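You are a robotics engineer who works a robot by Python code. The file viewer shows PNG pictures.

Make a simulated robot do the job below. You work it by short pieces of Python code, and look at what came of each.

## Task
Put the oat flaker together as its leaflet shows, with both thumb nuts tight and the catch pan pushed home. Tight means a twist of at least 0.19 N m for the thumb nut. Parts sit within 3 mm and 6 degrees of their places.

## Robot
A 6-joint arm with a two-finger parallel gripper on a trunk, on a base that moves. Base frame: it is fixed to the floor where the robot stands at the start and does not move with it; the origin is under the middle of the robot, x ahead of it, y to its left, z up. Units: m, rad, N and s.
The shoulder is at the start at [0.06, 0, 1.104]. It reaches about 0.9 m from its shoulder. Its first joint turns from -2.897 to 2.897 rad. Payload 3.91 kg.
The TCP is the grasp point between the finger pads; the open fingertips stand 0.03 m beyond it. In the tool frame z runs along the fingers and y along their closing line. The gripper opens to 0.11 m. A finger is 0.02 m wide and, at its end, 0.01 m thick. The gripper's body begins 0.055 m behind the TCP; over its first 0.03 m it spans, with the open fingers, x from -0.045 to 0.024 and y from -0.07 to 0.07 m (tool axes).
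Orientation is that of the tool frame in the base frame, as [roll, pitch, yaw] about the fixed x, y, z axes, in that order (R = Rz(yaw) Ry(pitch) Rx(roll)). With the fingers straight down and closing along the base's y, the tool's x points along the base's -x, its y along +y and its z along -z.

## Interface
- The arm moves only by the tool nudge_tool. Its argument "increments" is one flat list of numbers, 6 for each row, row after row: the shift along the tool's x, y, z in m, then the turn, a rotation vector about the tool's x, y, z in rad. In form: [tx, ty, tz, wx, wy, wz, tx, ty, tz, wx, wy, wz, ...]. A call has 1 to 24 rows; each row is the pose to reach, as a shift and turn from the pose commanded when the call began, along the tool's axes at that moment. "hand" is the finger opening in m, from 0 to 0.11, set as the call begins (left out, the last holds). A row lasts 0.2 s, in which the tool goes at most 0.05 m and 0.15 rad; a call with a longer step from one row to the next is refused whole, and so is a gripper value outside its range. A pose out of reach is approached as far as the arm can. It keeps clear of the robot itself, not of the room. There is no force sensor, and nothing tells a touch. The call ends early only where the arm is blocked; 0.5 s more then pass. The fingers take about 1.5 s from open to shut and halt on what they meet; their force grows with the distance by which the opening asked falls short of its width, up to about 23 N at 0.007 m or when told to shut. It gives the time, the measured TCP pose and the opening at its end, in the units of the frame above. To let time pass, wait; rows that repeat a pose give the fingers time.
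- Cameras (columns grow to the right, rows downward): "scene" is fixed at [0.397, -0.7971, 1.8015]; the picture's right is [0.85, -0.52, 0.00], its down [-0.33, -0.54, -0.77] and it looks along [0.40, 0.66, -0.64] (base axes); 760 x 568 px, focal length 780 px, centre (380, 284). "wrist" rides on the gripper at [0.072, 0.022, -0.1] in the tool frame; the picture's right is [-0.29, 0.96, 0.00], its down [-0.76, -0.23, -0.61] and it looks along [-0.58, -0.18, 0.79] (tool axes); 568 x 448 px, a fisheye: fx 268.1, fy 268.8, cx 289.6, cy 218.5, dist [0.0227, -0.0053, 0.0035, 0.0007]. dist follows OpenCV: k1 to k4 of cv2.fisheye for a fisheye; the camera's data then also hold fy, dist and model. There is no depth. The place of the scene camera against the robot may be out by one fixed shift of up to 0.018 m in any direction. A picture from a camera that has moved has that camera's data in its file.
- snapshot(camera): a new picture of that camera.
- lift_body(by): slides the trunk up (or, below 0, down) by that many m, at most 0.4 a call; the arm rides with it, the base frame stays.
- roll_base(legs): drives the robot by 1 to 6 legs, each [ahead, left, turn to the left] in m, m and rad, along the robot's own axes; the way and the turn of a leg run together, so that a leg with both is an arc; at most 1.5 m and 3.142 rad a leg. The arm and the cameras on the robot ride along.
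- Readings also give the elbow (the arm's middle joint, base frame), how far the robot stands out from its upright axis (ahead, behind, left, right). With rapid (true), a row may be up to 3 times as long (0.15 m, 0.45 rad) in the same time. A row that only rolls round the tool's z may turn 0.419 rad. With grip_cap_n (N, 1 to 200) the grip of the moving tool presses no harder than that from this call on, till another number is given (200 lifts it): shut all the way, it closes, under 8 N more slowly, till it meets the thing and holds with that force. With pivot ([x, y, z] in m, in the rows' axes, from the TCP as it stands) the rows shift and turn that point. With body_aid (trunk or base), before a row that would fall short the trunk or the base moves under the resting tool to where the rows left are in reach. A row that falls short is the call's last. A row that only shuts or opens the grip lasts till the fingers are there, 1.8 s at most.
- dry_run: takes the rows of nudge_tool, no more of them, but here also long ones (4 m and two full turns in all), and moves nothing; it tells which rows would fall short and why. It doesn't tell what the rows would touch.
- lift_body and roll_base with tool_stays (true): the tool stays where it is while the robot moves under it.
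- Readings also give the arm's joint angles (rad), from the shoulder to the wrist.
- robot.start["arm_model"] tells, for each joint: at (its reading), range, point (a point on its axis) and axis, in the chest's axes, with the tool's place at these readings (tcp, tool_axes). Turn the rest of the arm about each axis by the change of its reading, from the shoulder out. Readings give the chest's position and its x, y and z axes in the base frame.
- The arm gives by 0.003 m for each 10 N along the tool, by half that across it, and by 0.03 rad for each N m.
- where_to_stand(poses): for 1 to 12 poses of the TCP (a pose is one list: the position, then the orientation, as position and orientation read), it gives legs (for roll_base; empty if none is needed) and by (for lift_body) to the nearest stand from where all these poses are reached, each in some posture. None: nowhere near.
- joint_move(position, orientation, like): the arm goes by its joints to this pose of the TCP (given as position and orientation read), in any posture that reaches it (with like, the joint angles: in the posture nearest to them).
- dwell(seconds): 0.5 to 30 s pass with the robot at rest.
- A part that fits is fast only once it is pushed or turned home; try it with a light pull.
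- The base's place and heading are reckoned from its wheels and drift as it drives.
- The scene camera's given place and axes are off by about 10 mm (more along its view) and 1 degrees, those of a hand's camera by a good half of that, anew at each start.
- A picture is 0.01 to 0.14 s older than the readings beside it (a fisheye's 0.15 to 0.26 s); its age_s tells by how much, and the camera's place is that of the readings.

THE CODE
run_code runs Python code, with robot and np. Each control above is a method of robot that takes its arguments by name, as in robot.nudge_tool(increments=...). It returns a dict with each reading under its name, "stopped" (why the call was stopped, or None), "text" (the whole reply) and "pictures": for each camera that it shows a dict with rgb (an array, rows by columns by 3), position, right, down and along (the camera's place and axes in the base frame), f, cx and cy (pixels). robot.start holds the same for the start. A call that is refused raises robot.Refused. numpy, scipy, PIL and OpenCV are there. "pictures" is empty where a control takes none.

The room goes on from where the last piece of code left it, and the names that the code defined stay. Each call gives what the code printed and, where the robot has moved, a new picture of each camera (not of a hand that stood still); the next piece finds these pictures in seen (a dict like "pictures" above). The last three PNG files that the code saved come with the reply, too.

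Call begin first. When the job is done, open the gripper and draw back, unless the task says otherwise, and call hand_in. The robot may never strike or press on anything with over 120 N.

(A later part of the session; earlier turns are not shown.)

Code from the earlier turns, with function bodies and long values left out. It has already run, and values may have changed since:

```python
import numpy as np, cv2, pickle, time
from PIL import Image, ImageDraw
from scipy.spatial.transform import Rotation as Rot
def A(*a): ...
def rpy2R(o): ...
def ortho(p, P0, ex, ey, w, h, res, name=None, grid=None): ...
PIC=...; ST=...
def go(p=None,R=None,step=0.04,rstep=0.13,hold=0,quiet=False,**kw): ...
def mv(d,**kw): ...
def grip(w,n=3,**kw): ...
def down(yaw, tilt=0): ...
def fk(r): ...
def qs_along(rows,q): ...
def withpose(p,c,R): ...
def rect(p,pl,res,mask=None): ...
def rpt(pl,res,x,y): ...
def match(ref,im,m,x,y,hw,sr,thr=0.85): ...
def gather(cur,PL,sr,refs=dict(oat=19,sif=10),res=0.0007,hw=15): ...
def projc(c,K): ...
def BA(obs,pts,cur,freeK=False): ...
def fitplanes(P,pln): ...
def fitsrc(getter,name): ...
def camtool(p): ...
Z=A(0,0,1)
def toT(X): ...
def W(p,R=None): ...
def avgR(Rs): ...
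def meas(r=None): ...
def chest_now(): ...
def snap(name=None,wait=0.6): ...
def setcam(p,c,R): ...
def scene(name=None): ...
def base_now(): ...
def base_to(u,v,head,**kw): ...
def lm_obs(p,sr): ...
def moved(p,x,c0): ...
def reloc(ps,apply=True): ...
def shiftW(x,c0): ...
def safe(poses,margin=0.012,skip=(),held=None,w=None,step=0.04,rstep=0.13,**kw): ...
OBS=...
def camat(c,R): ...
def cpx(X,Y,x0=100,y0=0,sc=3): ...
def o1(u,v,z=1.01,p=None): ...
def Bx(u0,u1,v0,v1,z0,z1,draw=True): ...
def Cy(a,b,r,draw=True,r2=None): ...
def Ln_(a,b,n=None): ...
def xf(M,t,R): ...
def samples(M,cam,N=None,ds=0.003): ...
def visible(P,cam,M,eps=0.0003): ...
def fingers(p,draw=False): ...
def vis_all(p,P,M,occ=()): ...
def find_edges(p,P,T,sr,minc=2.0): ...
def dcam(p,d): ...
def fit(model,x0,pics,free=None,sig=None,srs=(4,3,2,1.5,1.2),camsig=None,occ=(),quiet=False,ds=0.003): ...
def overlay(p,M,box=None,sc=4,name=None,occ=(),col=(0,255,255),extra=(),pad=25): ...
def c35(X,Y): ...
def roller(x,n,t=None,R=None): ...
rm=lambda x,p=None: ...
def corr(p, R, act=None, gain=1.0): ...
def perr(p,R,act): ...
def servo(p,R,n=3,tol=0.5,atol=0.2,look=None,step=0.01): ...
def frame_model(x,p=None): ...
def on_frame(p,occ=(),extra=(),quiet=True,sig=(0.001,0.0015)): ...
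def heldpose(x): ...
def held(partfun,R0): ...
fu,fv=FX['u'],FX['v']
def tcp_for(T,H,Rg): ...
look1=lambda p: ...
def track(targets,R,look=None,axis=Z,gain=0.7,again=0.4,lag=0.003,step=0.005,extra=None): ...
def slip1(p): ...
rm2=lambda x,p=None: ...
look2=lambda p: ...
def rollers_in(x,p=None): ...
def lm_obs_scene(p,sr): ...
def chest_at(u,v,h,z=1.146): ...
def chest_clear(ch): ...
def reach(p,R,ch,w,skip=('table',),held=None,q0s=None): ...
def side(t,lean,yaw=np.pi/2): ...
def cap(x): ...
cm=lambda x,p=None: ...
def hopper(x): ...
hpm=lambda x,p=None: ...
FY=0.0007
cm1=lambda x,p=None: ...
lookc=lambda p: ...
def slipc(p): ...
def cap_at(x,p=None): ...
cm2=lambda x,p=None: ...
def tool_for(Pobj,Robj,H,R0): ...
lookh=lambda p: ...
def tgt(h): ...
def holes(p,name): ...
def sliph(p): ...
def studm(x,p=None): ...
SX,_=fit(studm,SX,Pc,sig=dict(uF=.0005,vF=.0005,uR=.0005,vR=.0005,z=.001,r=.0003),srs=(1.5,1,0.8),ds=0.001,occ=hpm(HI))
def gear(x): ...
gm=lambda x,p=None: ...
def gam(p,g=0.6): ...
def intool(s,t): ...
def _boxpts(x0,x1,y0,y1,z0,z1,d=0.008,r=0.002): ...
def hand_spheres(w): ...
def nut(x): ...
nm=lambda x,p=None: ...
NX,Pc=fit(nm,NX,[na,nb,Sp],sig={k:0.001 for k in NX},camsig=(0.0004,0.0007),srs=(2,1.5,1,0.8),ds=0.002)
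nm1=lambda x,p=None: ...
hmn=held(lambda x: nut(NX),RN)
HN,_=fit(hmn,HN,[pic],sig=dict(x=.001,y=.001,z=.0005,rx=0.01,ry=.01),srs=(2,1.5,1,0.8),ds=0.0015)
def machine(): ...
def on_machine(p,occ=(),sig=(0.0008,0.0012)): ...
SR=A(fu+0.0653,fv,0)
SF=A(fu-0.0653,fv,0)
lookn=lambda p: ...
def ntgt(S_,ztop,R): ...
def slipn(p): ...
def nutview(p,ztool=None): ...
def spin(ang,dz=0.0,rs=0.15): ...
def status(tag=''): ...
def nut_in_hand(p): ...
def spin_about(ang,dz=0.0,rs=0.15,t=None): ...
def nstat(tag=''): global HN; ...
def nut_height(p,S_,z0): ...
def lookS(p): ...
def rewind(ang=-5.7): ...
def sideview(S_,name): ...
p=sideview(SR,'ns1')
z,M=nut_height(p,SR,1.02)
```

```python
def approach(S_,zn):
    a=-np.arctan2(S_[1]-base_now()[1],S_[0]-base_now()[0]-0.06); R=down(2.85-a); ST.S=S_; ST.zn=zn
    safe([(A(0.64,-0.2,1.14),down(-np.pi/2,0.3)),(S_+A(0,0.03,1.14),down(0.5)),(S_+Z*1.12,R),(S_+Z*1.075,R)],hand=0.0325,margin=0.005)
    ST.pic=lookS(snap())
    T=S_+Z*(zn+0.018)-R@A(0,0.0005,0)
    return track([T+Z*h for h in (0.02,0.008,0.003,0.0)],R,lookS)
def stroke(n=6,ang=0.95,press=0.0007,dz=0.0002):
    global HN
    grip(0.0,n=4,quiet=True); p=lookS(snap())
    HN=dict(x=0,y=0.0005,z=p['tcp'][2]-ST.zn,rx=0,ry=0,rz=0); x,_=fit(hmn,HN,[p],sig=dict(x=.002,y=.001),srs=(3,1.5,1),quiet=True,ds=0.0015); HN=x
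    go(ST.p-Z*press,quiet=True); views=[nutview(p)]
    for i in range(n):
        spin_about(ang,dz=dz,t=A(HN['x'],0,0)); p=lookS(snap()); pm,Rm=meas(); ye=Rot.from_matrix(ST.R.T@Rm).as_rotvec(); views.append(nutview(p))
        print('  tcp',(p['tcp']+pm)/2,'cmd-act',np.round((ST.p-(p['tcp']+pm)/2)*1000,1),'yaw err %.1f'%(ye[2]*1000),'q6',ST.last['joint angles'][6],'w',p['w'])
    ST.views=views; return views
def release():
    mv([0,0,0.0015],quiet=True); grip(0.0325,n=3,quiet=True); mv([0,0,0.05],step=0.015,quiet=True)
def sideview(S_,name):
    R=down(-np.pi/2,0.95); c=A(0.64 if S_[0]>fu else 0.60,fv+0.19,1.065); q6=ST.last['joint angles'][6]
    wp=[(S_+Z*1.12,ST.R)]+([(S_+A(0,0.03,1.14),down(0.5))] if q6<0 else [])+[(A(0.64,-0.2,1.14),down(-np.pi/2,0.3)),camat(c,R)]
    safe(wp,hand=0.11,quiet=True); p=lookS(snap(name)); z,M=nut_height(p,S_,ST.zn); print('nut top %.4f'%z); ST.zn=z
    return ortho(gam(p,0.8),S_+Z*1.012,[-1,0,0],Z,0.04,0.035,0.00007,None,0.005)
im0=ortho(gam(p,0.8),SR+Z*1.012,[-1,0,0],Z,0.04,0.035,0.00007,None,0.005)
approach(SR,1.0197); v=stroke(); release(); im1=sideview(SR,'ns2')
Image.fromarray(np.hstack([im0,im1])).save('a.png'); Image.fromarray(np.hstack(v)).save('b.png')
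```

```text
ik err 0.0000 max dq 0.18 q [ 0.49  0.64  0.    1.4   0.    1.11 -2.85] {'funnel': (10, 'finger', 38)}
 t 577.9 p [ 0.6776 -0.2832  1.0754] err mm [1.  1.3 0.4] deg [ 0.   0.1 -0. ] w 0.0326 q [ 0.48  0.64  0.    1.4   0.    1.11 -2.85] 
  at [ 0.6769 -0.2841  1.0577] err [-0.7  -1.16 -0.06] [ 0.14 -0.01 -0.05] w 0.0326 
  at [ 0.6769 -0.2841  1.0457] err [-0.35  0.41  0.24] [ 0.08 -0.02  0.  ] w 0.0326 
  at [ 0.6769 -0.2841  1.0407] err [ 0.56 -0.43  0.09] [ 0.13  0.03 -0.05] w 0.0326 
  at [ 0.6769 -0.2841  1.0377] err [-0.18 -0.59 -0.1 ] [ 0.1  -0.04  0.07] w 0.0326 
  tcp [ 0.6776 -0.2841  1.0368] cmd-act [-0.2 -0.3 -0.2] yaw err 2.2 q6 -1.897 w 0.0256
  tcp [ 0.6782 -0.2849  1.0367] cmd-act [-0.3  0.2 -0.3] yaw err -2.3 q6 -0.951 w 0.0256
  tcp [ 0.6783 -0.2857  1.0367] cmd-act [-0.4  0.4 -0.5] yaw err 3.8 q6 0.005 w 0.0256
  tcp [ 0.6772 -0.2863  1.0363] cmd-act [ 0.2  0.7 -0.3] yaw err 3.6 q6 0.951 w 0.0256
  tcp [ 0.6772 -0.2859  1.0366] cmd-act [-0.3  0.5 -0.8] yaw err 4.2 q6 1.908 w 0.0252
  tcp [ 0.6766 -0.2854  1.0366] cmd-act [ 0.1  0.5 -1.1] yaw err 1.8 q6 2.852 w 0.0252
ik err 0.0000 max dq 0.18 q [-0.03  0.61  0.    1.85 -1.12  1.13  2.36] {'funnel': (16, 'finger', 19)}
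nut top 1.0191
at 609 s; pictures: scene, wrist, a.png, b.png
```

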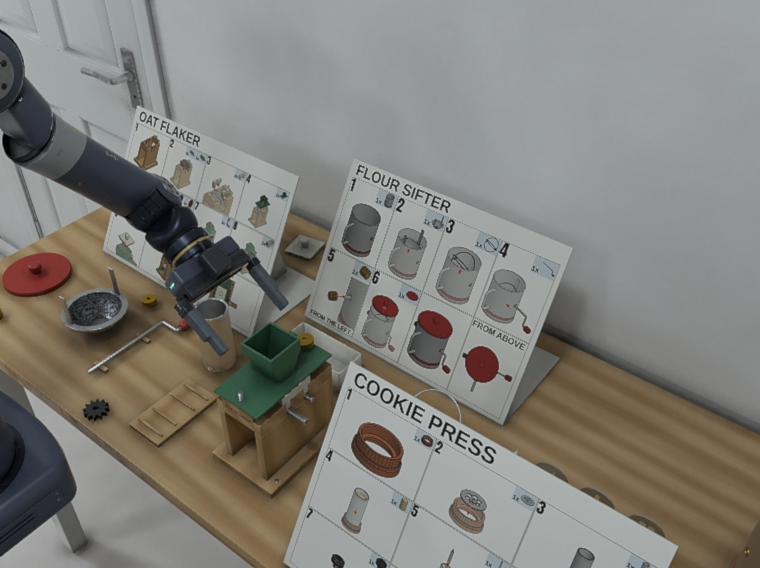

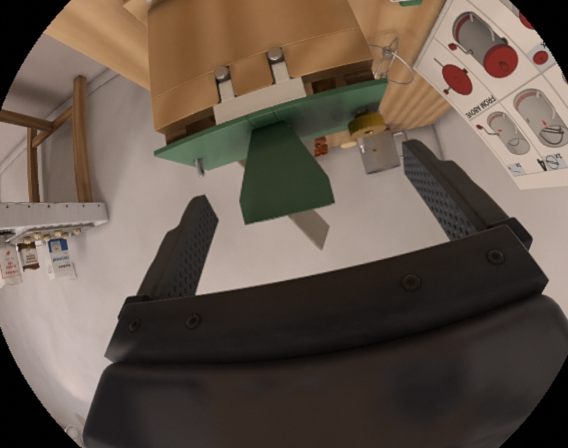

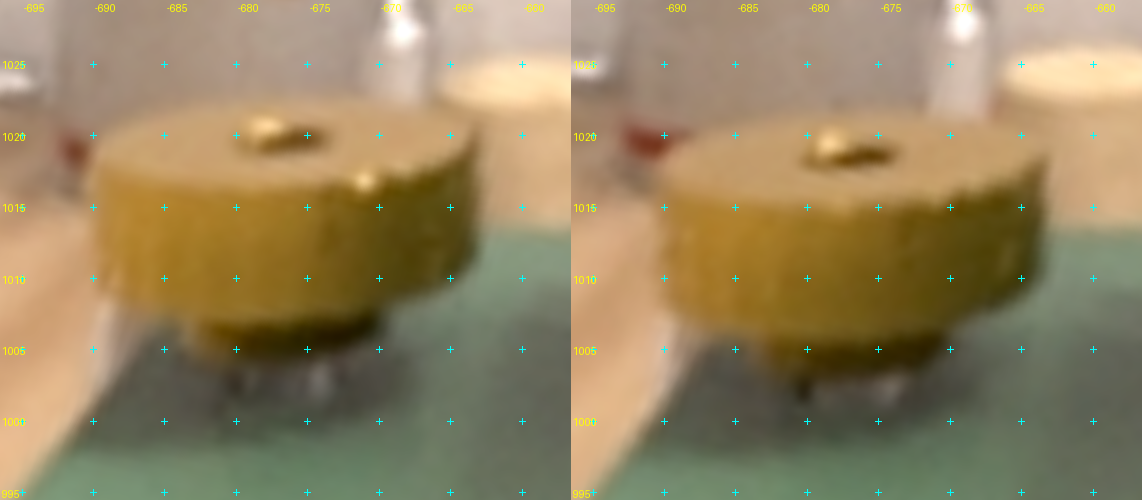

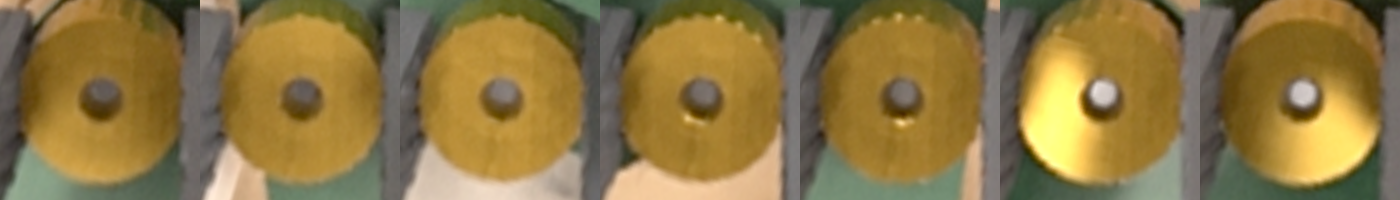

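```python
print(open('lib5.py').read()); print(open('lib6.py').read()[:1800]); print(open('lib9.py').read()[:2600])
print(SR,SF,ST.zn,HN)
approach(SR,1.0189)
```

```text
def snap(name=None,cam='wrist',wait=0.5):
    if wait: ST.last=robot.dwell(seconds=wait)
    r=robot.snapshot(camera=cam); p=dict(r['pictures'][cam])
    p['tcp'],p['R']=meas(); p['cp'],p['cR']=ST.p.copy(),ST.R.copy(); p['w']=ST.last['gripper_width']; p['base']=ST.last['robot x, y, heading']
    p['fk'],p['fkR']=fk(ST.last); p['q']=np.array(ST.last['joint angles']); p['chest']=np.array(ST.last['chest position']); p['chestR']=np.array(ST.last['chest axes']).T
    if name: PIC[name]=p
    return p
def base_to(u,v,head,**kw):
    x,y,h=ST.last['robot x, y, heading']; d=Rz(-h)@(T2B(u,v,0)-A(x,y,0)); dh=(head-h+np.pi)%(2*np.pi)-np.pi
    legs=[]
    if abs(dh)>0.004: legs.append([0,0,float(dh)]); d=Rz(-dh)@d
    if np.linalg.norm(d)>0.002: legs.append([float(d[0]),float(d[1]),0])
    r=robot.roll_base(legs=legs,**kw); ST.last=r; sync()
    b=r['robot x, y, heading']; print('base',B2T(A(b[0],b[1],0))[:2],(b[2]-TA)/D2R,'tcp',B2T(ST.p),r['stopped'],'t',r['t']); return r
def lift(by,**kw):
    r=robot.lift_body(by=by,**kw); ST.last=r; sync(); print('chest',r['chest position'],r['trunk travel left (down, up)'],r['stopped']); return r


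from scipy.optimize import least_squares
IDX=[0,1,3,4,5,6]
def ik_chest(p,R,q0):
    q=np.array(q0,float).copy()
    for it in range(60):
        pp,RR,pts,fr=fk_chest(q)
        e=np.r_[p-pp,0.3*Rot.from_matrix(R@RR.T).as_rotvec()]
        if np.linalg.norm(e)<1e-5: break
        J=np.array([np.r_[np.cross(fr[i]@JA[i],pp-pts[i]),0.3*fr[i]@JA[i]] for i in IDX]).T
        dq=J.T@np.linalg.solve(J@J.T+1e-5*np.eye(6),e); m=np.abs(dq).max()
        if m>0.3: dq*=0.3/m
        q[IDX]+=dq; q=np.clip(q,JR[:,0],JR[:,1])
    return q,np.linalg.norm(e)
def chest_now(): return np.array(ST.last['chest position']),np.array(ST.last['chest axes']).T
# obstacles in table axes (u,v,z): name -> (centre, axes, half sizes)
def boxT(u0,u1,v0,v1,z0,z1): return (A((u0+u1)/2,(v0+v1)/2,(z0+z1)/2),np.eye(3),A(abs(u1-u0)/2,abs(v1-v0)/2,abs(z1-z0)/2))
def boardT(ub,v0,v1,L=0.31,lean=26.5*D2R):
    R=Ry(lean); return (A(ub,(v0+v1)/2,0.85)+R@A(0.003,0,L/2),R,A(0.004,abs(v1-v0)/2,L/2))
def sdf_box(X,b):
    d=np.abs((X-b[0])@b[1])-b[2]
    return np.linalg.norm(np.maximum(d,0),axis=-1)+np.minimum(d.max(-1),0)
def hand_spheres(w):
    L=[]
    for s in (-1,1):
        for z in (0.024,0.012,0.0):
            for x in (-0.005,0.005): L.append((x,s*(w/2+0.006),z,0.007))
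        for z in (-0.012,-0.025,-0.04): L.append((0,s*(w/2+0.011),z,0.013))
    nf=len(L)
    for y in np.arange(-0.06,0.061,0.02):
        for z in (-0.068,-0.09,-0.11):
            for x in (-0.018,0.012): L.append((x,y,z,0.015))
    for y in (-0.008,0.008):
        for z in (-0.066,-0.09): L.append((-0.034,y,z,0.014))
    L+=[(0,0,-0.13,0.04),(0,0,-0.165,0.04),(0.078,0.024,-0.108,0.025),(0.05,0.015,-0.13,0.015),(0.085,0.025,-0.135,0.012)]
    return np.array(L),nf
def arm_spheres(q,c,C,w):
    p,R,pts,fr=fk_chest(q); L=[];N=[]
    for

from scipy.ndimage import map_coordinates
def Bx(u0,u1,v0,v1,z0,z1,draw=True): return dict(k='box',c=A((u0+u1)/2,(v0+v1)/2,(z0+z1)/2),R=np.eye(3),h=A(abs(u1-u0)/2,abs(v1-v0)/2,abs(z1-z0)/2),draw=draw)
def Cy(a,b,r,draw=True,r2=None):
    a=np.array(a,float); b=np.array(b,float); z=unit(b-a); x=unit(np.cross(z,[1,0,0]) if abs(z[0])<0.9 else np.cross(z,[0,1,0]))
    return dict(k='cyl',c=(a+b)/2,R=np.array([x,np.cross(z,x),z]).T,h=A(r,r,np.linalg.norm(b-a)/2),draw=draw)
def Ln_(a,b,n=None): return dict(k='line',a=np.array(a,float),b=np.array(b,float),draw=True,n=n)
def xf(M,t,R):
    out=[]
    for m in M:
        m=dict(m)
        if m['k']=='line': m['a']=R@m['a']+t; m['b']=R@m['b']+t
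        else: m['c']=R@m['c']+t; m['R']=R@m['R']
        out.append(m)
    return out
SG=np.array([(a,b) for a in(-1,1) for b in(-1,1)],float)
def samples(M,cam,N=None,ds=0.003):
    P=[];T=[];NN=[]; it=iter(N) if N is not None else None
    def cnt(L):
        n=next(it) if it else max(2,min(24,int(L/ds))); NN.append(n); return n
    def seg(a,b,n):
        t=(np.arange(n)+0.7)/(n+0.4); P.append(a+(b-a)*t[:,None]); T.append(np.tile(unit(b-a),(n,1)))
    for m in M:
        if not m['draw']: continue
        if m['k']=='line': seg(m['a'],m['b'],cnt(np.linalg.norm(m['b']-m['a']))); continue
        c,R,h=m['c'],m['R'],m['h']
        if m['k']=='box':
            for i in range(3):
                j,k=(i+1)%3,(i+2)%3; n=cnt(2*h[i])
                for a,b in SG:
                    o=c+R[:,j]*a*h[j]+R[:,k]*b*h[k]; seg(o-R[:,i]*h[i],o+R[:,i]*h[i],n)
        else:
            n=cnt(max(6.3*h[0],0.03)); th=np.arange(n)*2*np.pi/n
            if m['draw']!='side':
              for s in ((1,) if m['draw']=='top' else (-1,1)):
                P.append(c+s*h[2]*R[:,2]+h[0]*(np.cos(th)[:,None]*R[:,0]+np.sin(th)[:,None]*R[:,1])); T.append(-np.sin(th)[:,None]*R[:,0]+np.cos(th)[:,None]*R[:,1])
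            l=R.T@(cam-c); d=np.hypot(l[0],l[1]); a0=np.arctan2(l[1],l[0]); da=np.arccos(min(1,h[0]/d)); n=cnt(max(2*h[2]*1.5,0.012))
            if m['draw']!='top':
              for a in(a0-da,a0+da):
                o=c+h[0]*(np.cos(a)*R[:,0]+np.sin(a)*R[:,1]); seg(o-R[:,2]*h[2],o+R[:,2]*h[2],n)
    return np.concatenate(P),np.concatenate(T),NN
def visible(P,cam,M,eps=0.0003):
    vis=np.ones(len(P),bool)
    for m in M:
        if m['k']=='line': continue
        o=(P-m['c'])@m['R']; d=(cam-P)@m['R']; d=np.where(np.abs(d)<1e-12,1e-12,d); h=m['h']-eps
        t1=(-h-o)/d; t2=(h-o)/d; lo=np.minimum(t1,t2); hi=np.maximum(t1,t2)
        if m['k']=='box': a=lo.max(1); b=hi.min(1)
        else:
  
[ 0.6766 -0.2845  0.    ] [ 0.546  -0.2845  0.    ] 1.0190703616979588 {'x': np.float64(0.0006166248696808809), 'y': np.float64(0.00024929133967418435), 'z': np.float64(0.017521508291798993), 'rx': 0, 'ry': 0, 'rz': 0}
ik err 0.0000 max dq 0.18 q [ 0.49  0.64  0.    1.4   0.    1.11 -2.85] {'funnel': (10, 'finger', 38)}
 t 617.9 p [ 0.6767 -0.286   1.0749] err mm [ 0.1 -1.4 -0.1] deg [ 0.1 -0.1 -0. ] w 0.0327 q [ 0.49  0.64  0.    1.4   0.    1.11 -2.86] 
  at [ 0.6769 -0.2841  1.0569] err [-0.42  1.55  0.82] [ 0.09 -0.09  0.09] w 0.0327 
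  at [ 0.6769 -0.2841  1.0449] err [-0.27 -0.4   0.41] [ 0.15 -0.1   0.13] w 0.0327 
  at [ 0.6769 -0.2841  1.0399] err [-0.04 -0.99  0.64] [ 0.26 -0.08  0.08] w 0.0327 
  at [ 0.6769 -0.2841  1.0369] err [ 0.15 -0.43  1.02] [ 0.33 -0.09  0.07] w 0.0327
at 624 s; pictures: scene, wrist
```

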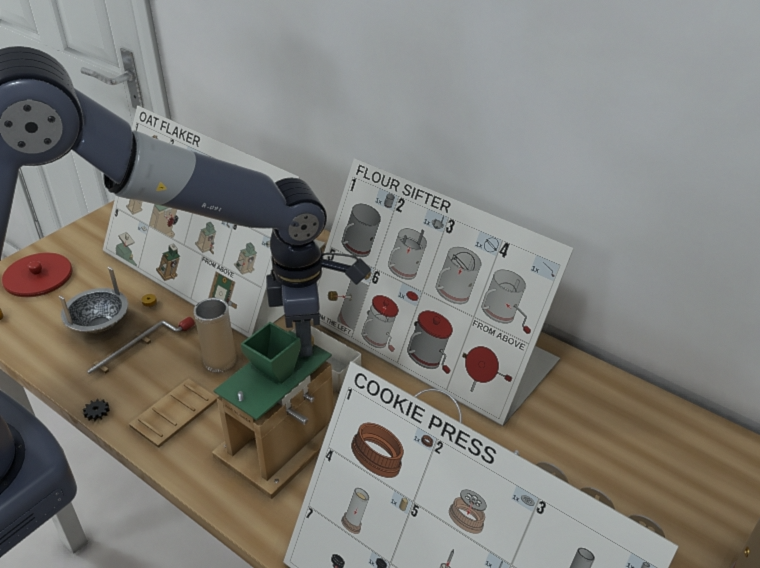

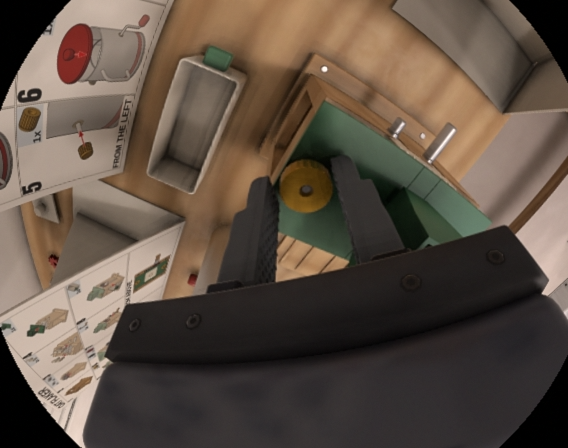

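```python
vs=stroke(); Image.fromarray(np.hstack(vs)).save('a.png')
```

```text
tcp [ 0.6774 -0.2848  1.0366] cmd-act [ 0.   1.2 -0.3] yaw err 0.6 q6 -1.888 w 0.0255
  tcp [ 0.6777 -0.2854  1.0365] cmd-act [-0.4  1.9 -0.4] yaw err -1.0 q6 -0.944 w 0.0255
  tcp [ 0.6769 -0.2859  1.0362] cmd-act [ 0.4  2.7 -0.3] yaw err -3.2 q6 0.005 w 0.0255
  tcp [ 0.6766 -0.2852  1.0359] cmd-act [ 0.9  2.1 -0.2] yaw err -3.0 q6 0.955 w 0.0254
  tcp [ 0.6764 -0.2846  1.0359] cmd-act [ 1.3  1.4 -0.4] yaw err -0.3 q6 1.911 w 0.0254
  tcp [ 0.6767 -0.2845  1.0362] cmd-act [ 1.1  1.1 -0.9] yaw err 0.5 q6 2.859 w 0.0254
at 641 s; pictures: scene, wrist, a.png
```

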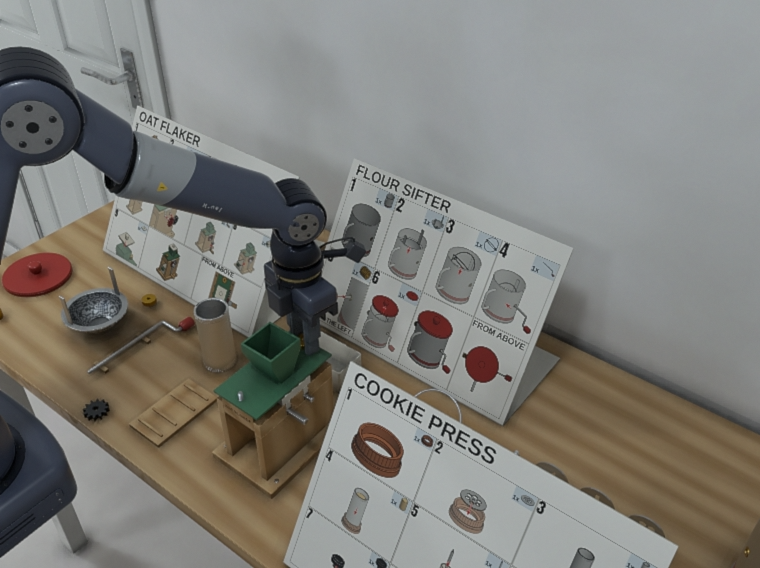

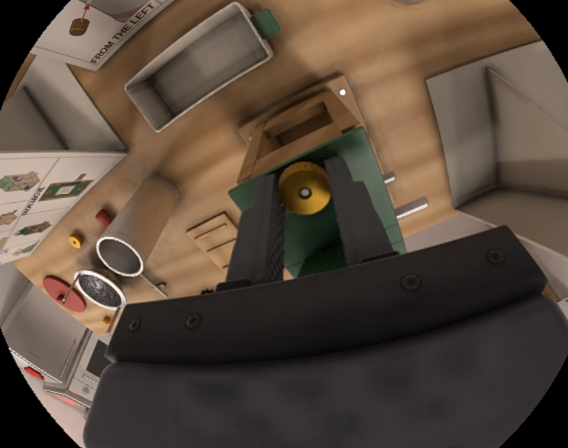

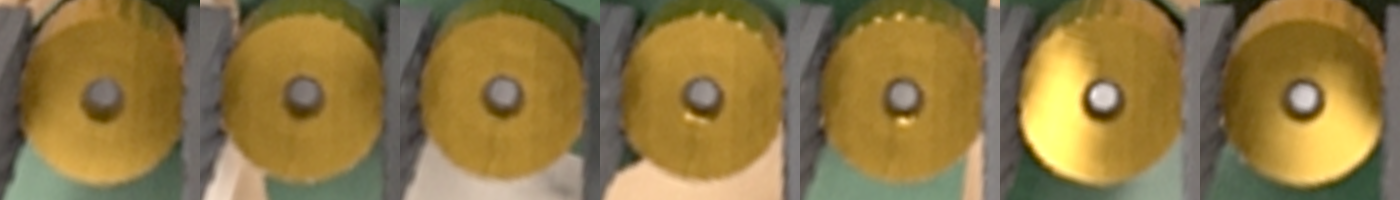

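```python
ST.zn=1.0179
p,M=rewind(); ST.zn=1.0179
vs=stroke(); Image.fromarray(np.hstack(vs)).save('a.png')
```

```text
nut top [1.0186 1.0183 1.0163] mean 1.0177 tcp [ 0.6758 -0.2848  1.0369] q6 -2.841
  tcp [ 0.677  -0.2837  1.0366] cmd-act [ 0.5 -0.6 -0.6] yaw err 1.7 q6 -1.888 w 0.0256
  tcp [ 0.6783 -0.2851  1.0367] cmd-act [-0.   0.2 -0.9] yaw err 4.0 q6 -0.939 w 0.0255
  tcp [ 0.6778 -0.2861  1.0361] cmd-act [ 0.5  0.2 -0.5] yaw err 5.1 q6 0.007 w 0.0255
  tcp [ 0.6766 -0.2866  1.0359] cmd-act [ 0.9  0.2 -0.5] yaw err -0.5 q6 0.955 w 0.0255
  tcp [ 0.6756 -0.2858  1.0361] cmd-act [ 0.9 -0.3 -0.9] yaw err 4.6 q6 1.904 w 0.0255
  tcp [ 0.6753 -0.2845  1.036 ] cmd-act [ 0.9 -0.7 -1. ] yaw err 0.1 q6 2.852 w 0.0255
at 667 s; pictures: scene, wrist, a.png
```

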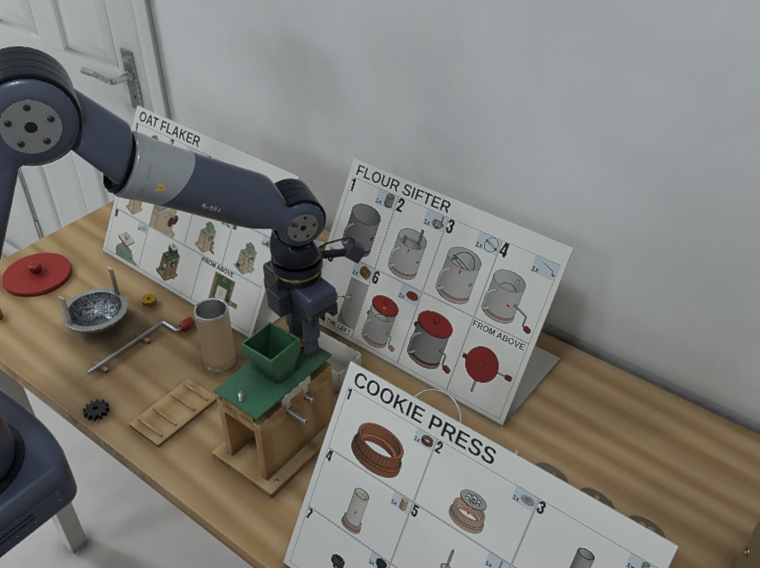

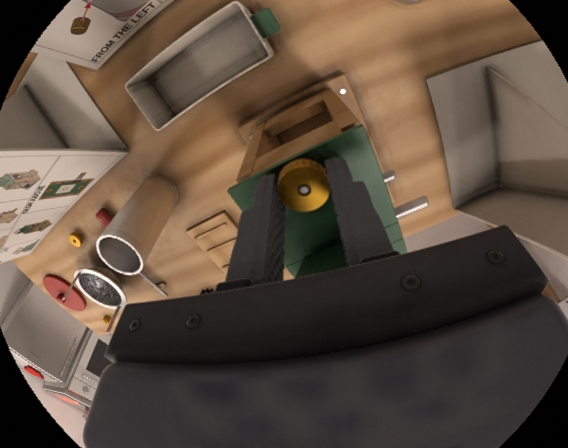

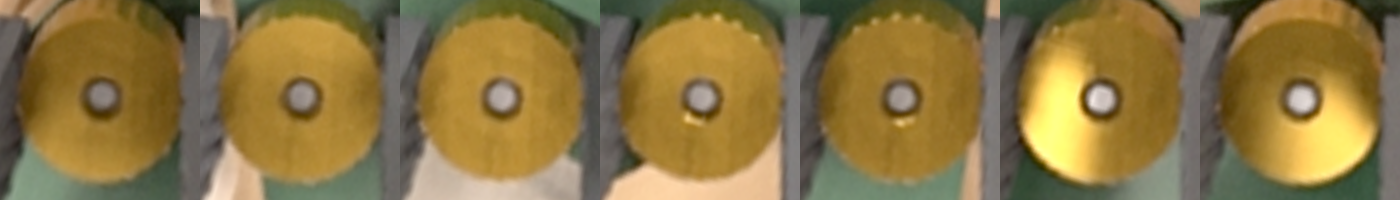

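```python
ST.zn=1.0168
p,M=rewind(); ST.zn=1.0168
vs=stroke(dz=0.0001); Image.fromarray(np.hstack(vs)).save('a.png')
```

```text
nut top [1.017  1.0173 1.0166] mean 1.0170 tcp [ 0.6758 -0.2841  1.0356] q6 -2.841
  tcp [ 0.677  -0.2843  1.0344] cmd-act [-0.3  0.1 -0.4] yaw err 7.6 q6 -1.883 w 0.026
  tcp [ 0.6768 -0.2852  1.034 ] cmd-act [ 0.3  0.7 -0.1] yaw err 6.9 q6 -0.935 w 0.026
  tcp [ 0.6779 -0.2862  1.0339] cmd-act [-0.8  1.3 -0. ] yaw err 4.5 q6 0.01 w 0.026
  tcp [ 0.6764 -0.2852  1.0337] cmd-act [0.3 0.1 0. ] yaw err -6.6 q6 0.942 w 0.0256
  tcp [ 0.6762 -0.2849  1.0336] cmd-act [ 0.1 -0.1  0.1] yaw err -5.1 q6 1.895 w 0.0258
  tcp [ 0.6748 -0.2839  1.0335] cmd-act [ 1.4 -0.6  0.1] yaw err -7.0 q6 2.85 w 0.0253
at 693 s; pictures: scene, wrist, a.png
```

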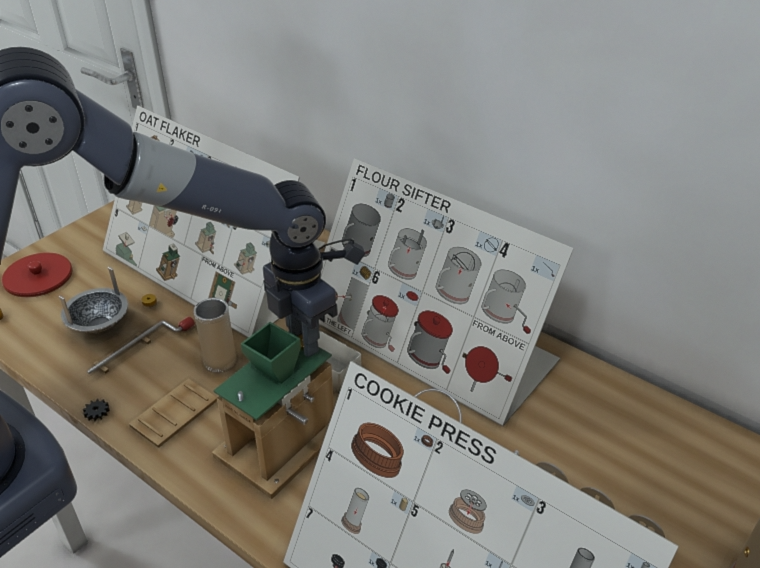

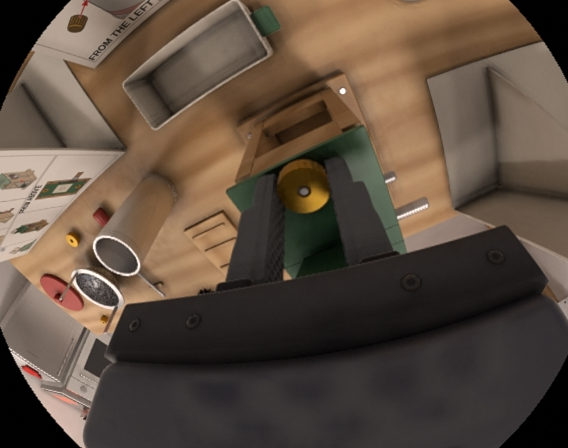

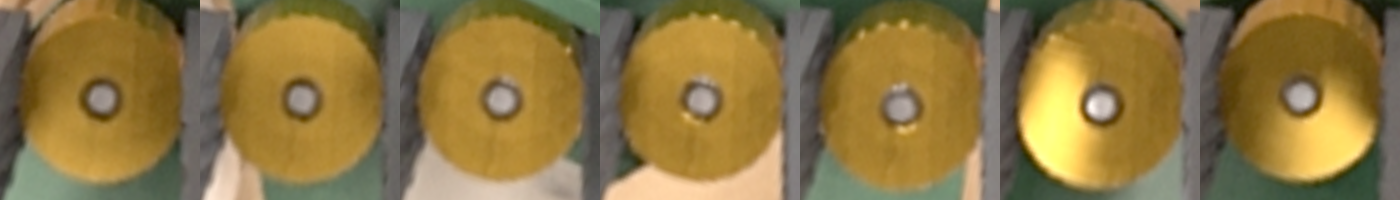

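```python
def yawlag(n=4):
    e=[];q=[]
    for i in range(n):
        ST.last=robot.dwell(seconds=0.5); pm,Rm=meas(); e.append(Rot.from_matrix(ST.R.T@Rm).as_rotvec()[2]); q.append(ST.last['joint angles'][6])
    return np.mean(e)*1000,np.mean(q)
grip(0.0325,n=3,quiet=True)
p=lookS(snap()); T=ST.S+Z*(1.0162+0.0185)-p['R']@A(0,0.0005,0); go(ST.p+(T-p['tcp']),quiet=True)
spin(-2.6,rs=0.3); spin(0.2)
print('open')
for i in range(5):
    spin(0.3); print(np.round(yawlag(2),3),ST.last['gripper_width'])
spin(-1.7,rs=0.3); spin(0.2); print('start',np.round(yawlag(2),3))
p=lookS(snap()); print(p['tcp'])
grip(0.0,n=4,quiet=True); print('gripped',np.round(yawlag(2),3))
for i in range(5):
    spin(0.3,rs=0.05); print(np.round(yawlag(2),3),ST.last['gripper_width'])
```

```text
open
[-3.988  0.754] 0.0324
[-0.393  1.052] 0.0324
[-1.938  1.354] 0.0324
[0.528 1.658] 0.0324
[-1.106  1.951] 0.0324
start [2.094 0.456]
[ 0.6767 -0.2843  1.0338]
gripped [1.53  0.457]
[0.032 0.756] 0.0255
[-7.464  1.049] 0.0261
[-0.492  1.357] 0.0255
[-0.973  1.655] 0.0258
[-6.468  1.949] 0.0253
at 727 s; pictures: scene, wrist
```

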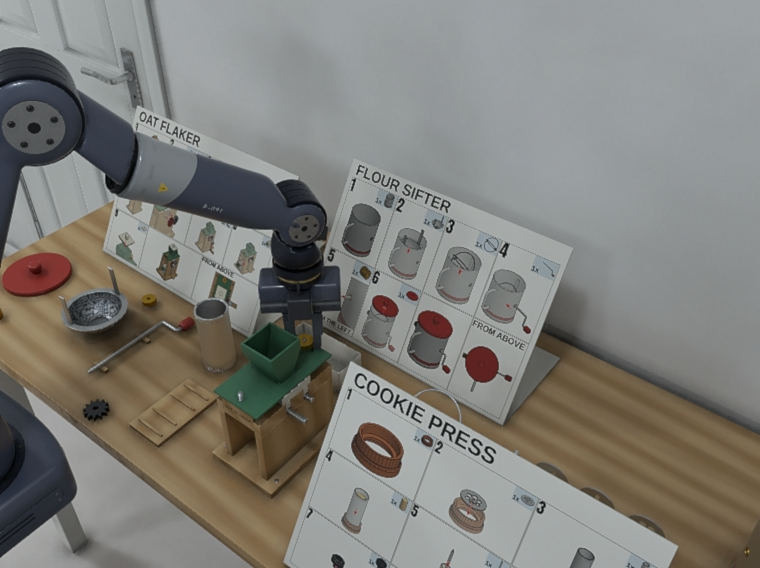

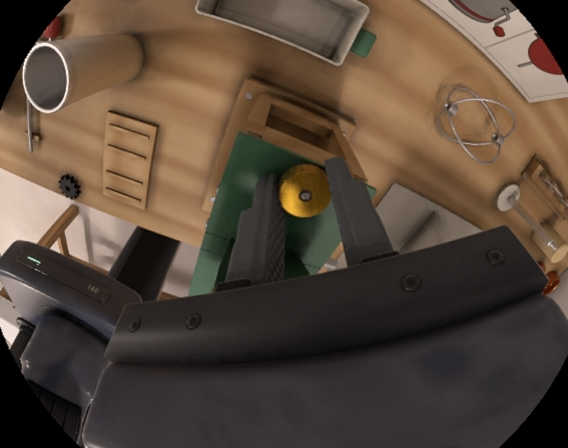

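```python
L=[]
for i in range(16):
    r=spin(0.05,rs=0.05); pm,Rm=meas(); p1=rpy2R(r['orientation']); 
    L.append((r['joint angles'][6],r['gripper_width']*1000,Rot.from_matrix(ST.R.T@Rm).as_rotvec()[2]*1000))
print(np.round(np.array(L),3))
print(r['text'])
```

```text
[[  1.991  25.7   -13.441]
 [  2.051  25.9    -5.94 ]
 [  2.096  26.2    -8.945]
 [  2.149  26.2    -7.969]
 [  2.196  26.4   -10.509]
 [  2.253  25.8    -6.778]
 [  2.295  25.8    -6.638]
 [  2.347  25.9    -6.134]
 [  2.398  25.6    -4.903]
 [  2.443  25.6    -9.407]
 [  2.496  25.6    -7.907]
 [  2.543  25.7   -11.939]
 [  2.597  25.8    -7.491]
 [  2.646  26.    -10.969]
 [  2.698  25.9    -7.475]
 [  2.749  26.2    -8.006]]
t: 734.0
position: [0.7347, -0.0367, 1.034]
orientation: [3.136, 0.005, 0.264]
gripper_width: 0.0262
joint angles: [0.482, 0.705, 0.0, 1.424, -0.009, 1.014, 2.749]
elbow: [0.4679, -0.0018, 1.4413]
joints allow a turn about the tool's z of: [0.175, -5.76]
trunk travel left (down, up): [-0.587, 0.003]
robot x, y, heading: [0.1961, 0.0068, 0.35]
stands out: [0.585, 0.296, 0.296, 0.296]
chest position: [0.1995, 0.0069, 1.145]
chest axes: [[0.939, 0.3439, -0.0009], [-0.3439, 0.939, 0.0004], [0.001, 0.0, 1.0]]
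at 734 s; pictures: scene, wrist
```

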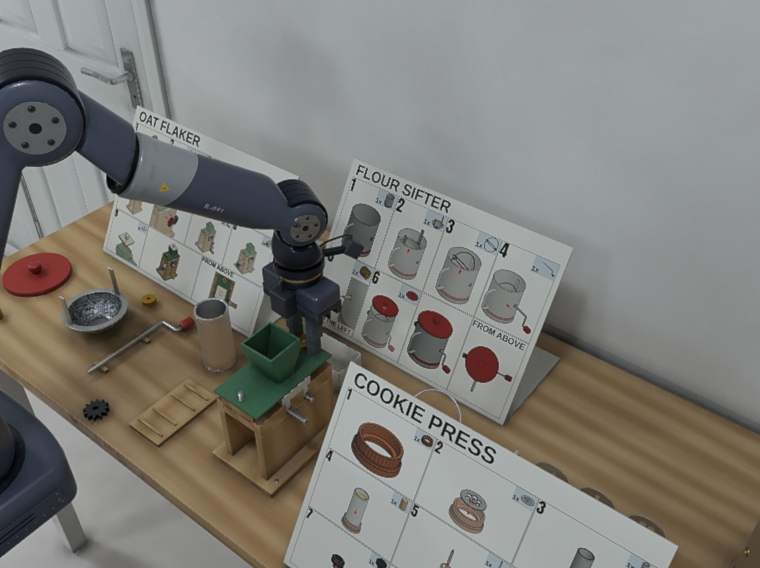

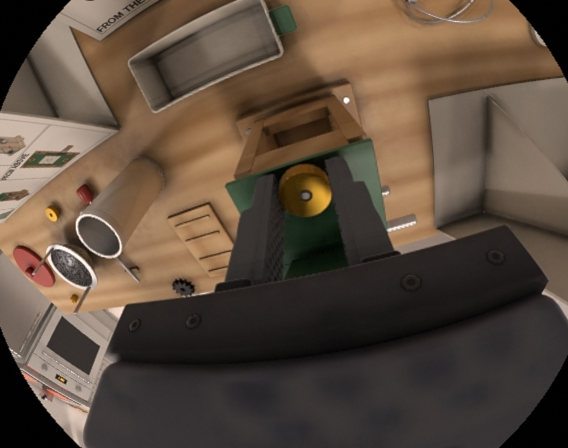

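```python
grip(0.0325,n=3,quiet=True); mv([0,0,0.05],step=0.015,quiet=True)
ST.zn=1.0163
im=sideview(SR,'sr5'); Image.fromarray(im).save('a.png')
```

```text
ik err 0.0000 max dq 0.18 q [-0.03  0.61  0.    1.84 -1.12  1.13  2.35] {'funnel': (16, 'finger', 18)}
nut top 1.0165
at 742 s; pictures: scene, wrist, a.png
```

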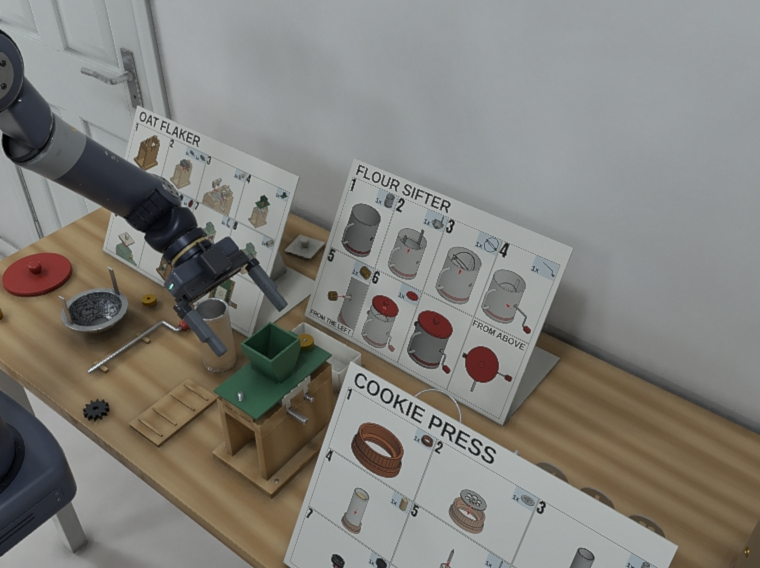

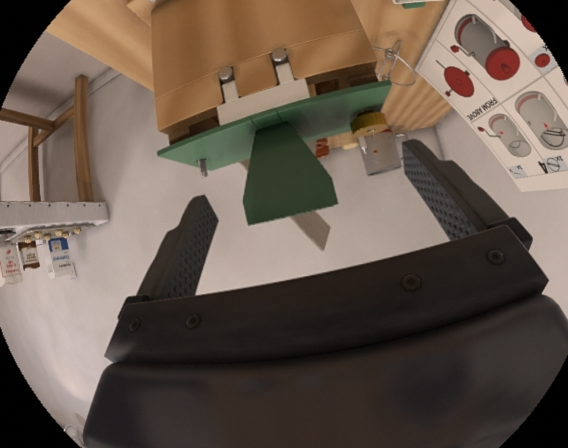

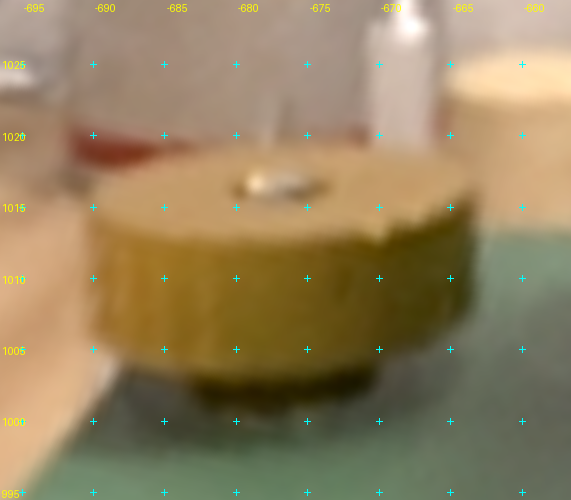

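```python
print(NX); print({k:(np.round(b[0],3),np.round(b[2],3)) for k,b in OBS.items()})
R=down(0)
safe([(A(0.60,-0.15,1.14),down(-np.pi/2,0.3)),(A(0.60,0.0,1.16),down(-0.5)),(A(0.66,0.13,1.10),R),(A(0.675,0.13,1.02),R)],hand=0.042)
p=snap('n2a')
```

```text
{'h': np.float64(0.009580532077183668), 'r': np.float64(0.013143228641014595), 'hr': np.float64(0.0030609976851525326), 'z': np.float64(0.8630954666606658), 'u1': np.float64(0.6793564946384132), 'v1': np.float64(0.26896147709258306), 'u2': np.float64(0.6959890336211604), 'v2': np.float64(0.13211312937894)}
{'table': (array([ 0.761, -0.3  ,  0.83 ]), array([0.319, 0.78 , 0.02 ])), 'wall': (array([1.194, 0.   , 1.25 ]), array([0.106, 2.   , 1.25 ])), 'rwall': (array([ 0.   , -1.195,  1.25 ]), array([2.   , 0.105, 1.25 ])), 'oat': (array([0.817, 0.127, 0.983]), array([0.004, 0.215, 0.155])), 'sif': (array([ 0.921, -0.332,  0.983]), array([0.004, 0.215, 0.155])), 'cook': (array([ 0.539, -0.645,  0.983]), array([0.004, 0.215, 0.155])), 'frame': (array([ 0.611, -0.285,  0.926]), array([0.078, 0.042, 0.076])), 'barrel': (array([ 0.675, -0.07 ,  0.915]), array([0.03 , 0.03 , 0.065])), 'sieve': (array([0.604, 0.16 , 0.87 ]), array([0.058, 0.058, 0.02 ])), 'pan': (array([ 0.778, -0.24 ,  0.878]), array([0.033, 0.08 , 0.028])), 'whisk': (array([ 0.76 , -0.455,  0.898]), array([0.04 , 0.055, 0.047])), 'plunger': (array([ 0.715, -0.625,  0.945]), array([0.03 , 0.03 , 0.095])), 'pusher': (array([ 0.715, -0.795,  0.905]), array([0.03 , 0.025, 0.055])), 'rack': (array([ 0.778, -0.735,  0.888]), array([0.028, 0.115, 0.038])), 'mug': (array([ 0.83 , -0.975,  0.935]), array([0.09 , 0.065, 0.085])), 'studF': (array([ 0.546, -0.285,  1.004]), array([0.003, 0.003, 0.014])), 'studR': (array([ 0.677, -0.285,  1.004]), array([0.003, 0.003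, 0.014])), 'sifbase': (array([ 0.942, -0.332,  0.852]), array([0.092, 0.215, 0.003])), 'sifgus': (array([ 0.95 , -0.465,  0.925]), array([0.05 , 0.005, 0.075])), 'scrank': (array([0.595, 0.073, 0.861]), array([0.085, 0.013, 0.011])), 'tray': (array([ 0.548, -0.109,  0.855]), array([0.062, 0.034, 0.005])), 'funnel': (array([ 0.611, -0.285,  1.031]), array([0.029, 0.029, 0.031])), 'gearB': (array([ 0.471, -0.01 ,  0.855]), array([0.021, 0.021, 0.005])), 'tab1': (array([0.653, 0.157, 0.902]), array([0.005, 0.008, 0.051])), 'tab2': (array([0.552, 0.16 , 0.902]), array([0.004, 0.01 , 0.052])), 'redlid': (array([0.602, 0.372, 0.857]), array([0.052, 0.068, 0.008])), 'scrank2': (array([0.692, 0.042, 0.861]), array([0.027, 0.028, 0.011])), 'redlid2': (array([0.618, 0.382, 0.867]), array([0.068, 0.057, 0.018]))}
ik err 0.0000 max dq 0.16 q [-0.42  0.69  0.    1.5  -0.    0.95  0.42] {'funnel': (26, 'finger', 0)}
 t 746.4 p [0.674  0.1292 1.0199] err mm [-1.  -0.8 -0.1] deg [-0.1 -0.2  0.1] w 0.0418 q [-0.42  0.69  0.    1.51 -0.    0.94  0.42]
at 747 s; pictures: scene, wrist
```

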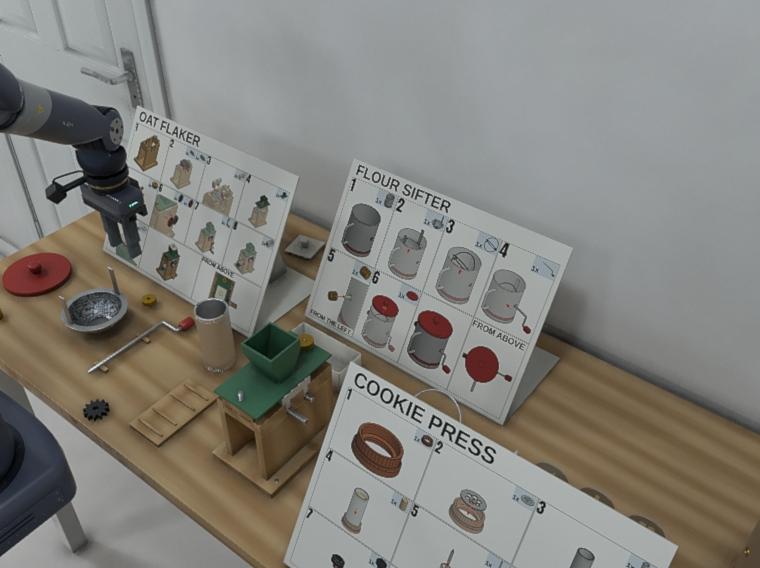

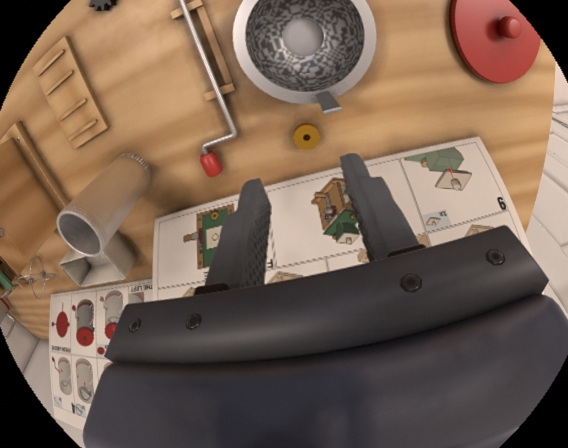

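```python
R=down(0)
nm=lambda x,pp=None: xf(nut(NX),A(x['u'],x['v'],x['z']),np.eye(3))
N2=dict(u=NX['u2'],v=NX['v2'],z=NX['z'])
N2,_=fit(nm,N2,[PIC['n2a']],sig=dict(u=.003,v=.003))
G=A(N2['u'],N2['v'],0.8535)-R@A(0,FY,0.0295); print(G)
safe([(G+Z*0.10,R),(G+Z*0.035,R)],margin=0.004,step=0.02)
p=snap('n2b'); N2,_=fit(nm,N2,[p],sig=dict(u=.003,v=.003)); overlay(p,nm(N2),name='a.png',pad=60); print(p['tcp'])
```

```text
fit n 54 med px 0.23 u=0.6953(0.0001) v=0.1321(0.0001)
[0.6953 0.1314 0.883 ]
ik err 0.0000 max dq 0.04 q [-0.41  0.93  0.    1.45  0.    0.76  0.41] {'sieve': (23, 'finger', 6), 'scrank': (23, 'finger', 6), 'tab1': (25, 'finger', 1)}
 t 749.0 p [0.6955 0.1305 0.9183] err mm [ 0.3 -0.9  0.3] deg [-0.1 -0.2  0.1] w 0.0418 q [-0.41  0.92  0.    1.46 -0.    0.75  0.41] 
fit n 54 med px 0.33 u=0.6959(0.0001) v=0.1322(0.0001)
[0.6948 0.1306 0.9185]
at 750 s; pictures: scene, wrist, a.png
```

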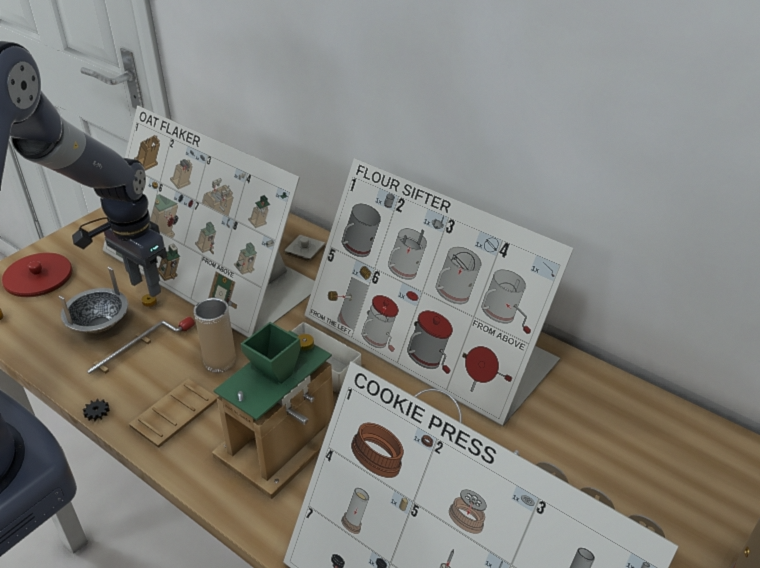

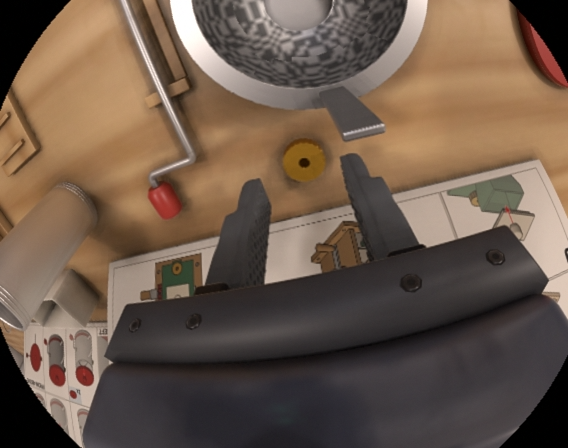

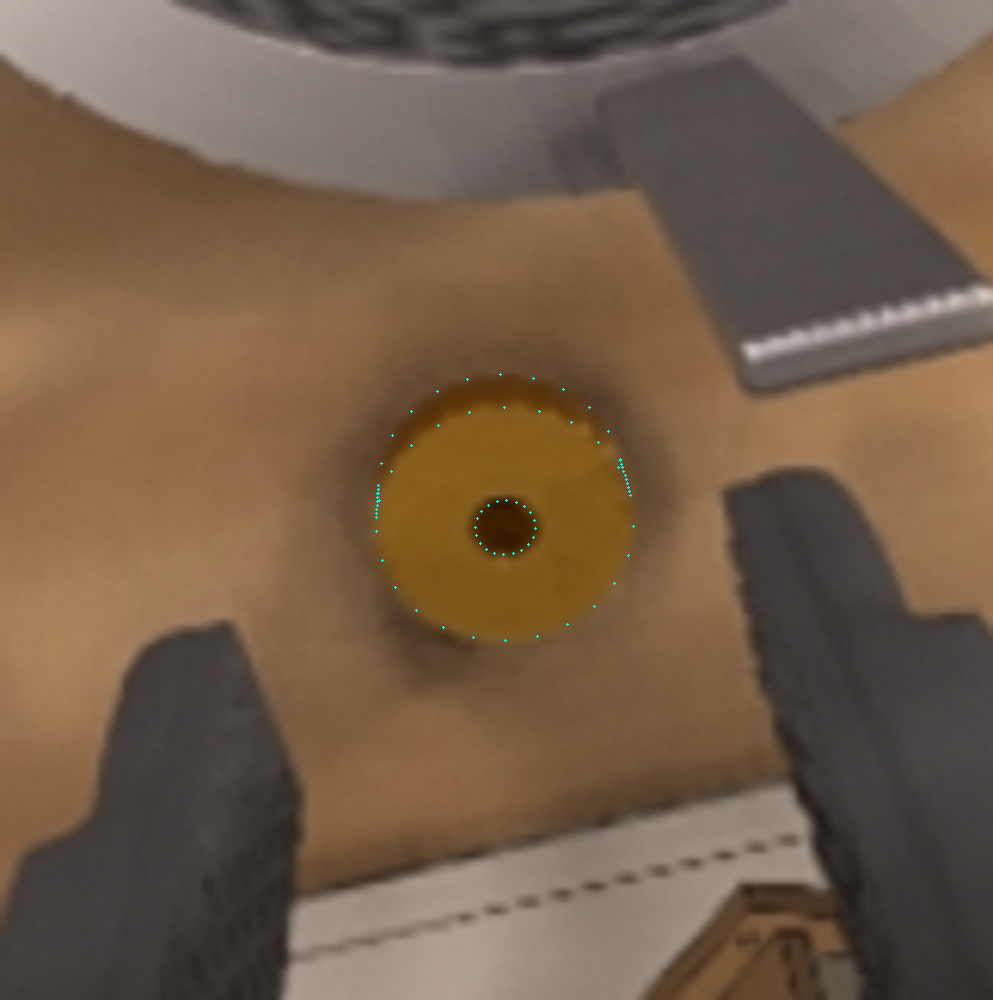

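```python
G=A(N2['u'],N2['v'],0.8535)-R@A(0,FY,0.0295); ST.pic=p
def nrel(p):
    x,_=fit(nm,N2,[p],sig=dict(u=.002,v=.002),quiet=True,srs=(2,1.2,1)); return 'nut in tool %s'%np.round(p['R'].T@(A(x['u'],x['v'],x['z'])-p['tcp'])*1000,1)
track([G+Z*h for h in (0.02,0.01,0.004,0.0)],R,extra=nrel)
```

```text
at [0.6959 0.1315 0.903 ] err [-0.63  0.09 -1.48] [-0.1  -0.19  0.06] w 0.0418 nut in tool [-0.7  0.7 38.4]
  at [0.6959 0.1315 0.893 ] err [-0.73  0.38 -1.04] [-0.09 -0.2   0.06] w 0.0418 nut in tool [-1.1  0.2 28.9]
  at [0.6959 0.1315 0.887 ] err [ 0.72 -0.71 -0.72] [0.28 0.21 0.08] w 0.0418 nut in tool [ 0.3  1.5 23.2]
  at [0.6959 0.1315 0.883 ] err [-0.09 -0.29 -0.6 ] [-0.22 -0.02  0.06] w 0.0418 nut in tool [-0.2  1.2 19.3]
at 755 s; pictures: scene, wrist
```

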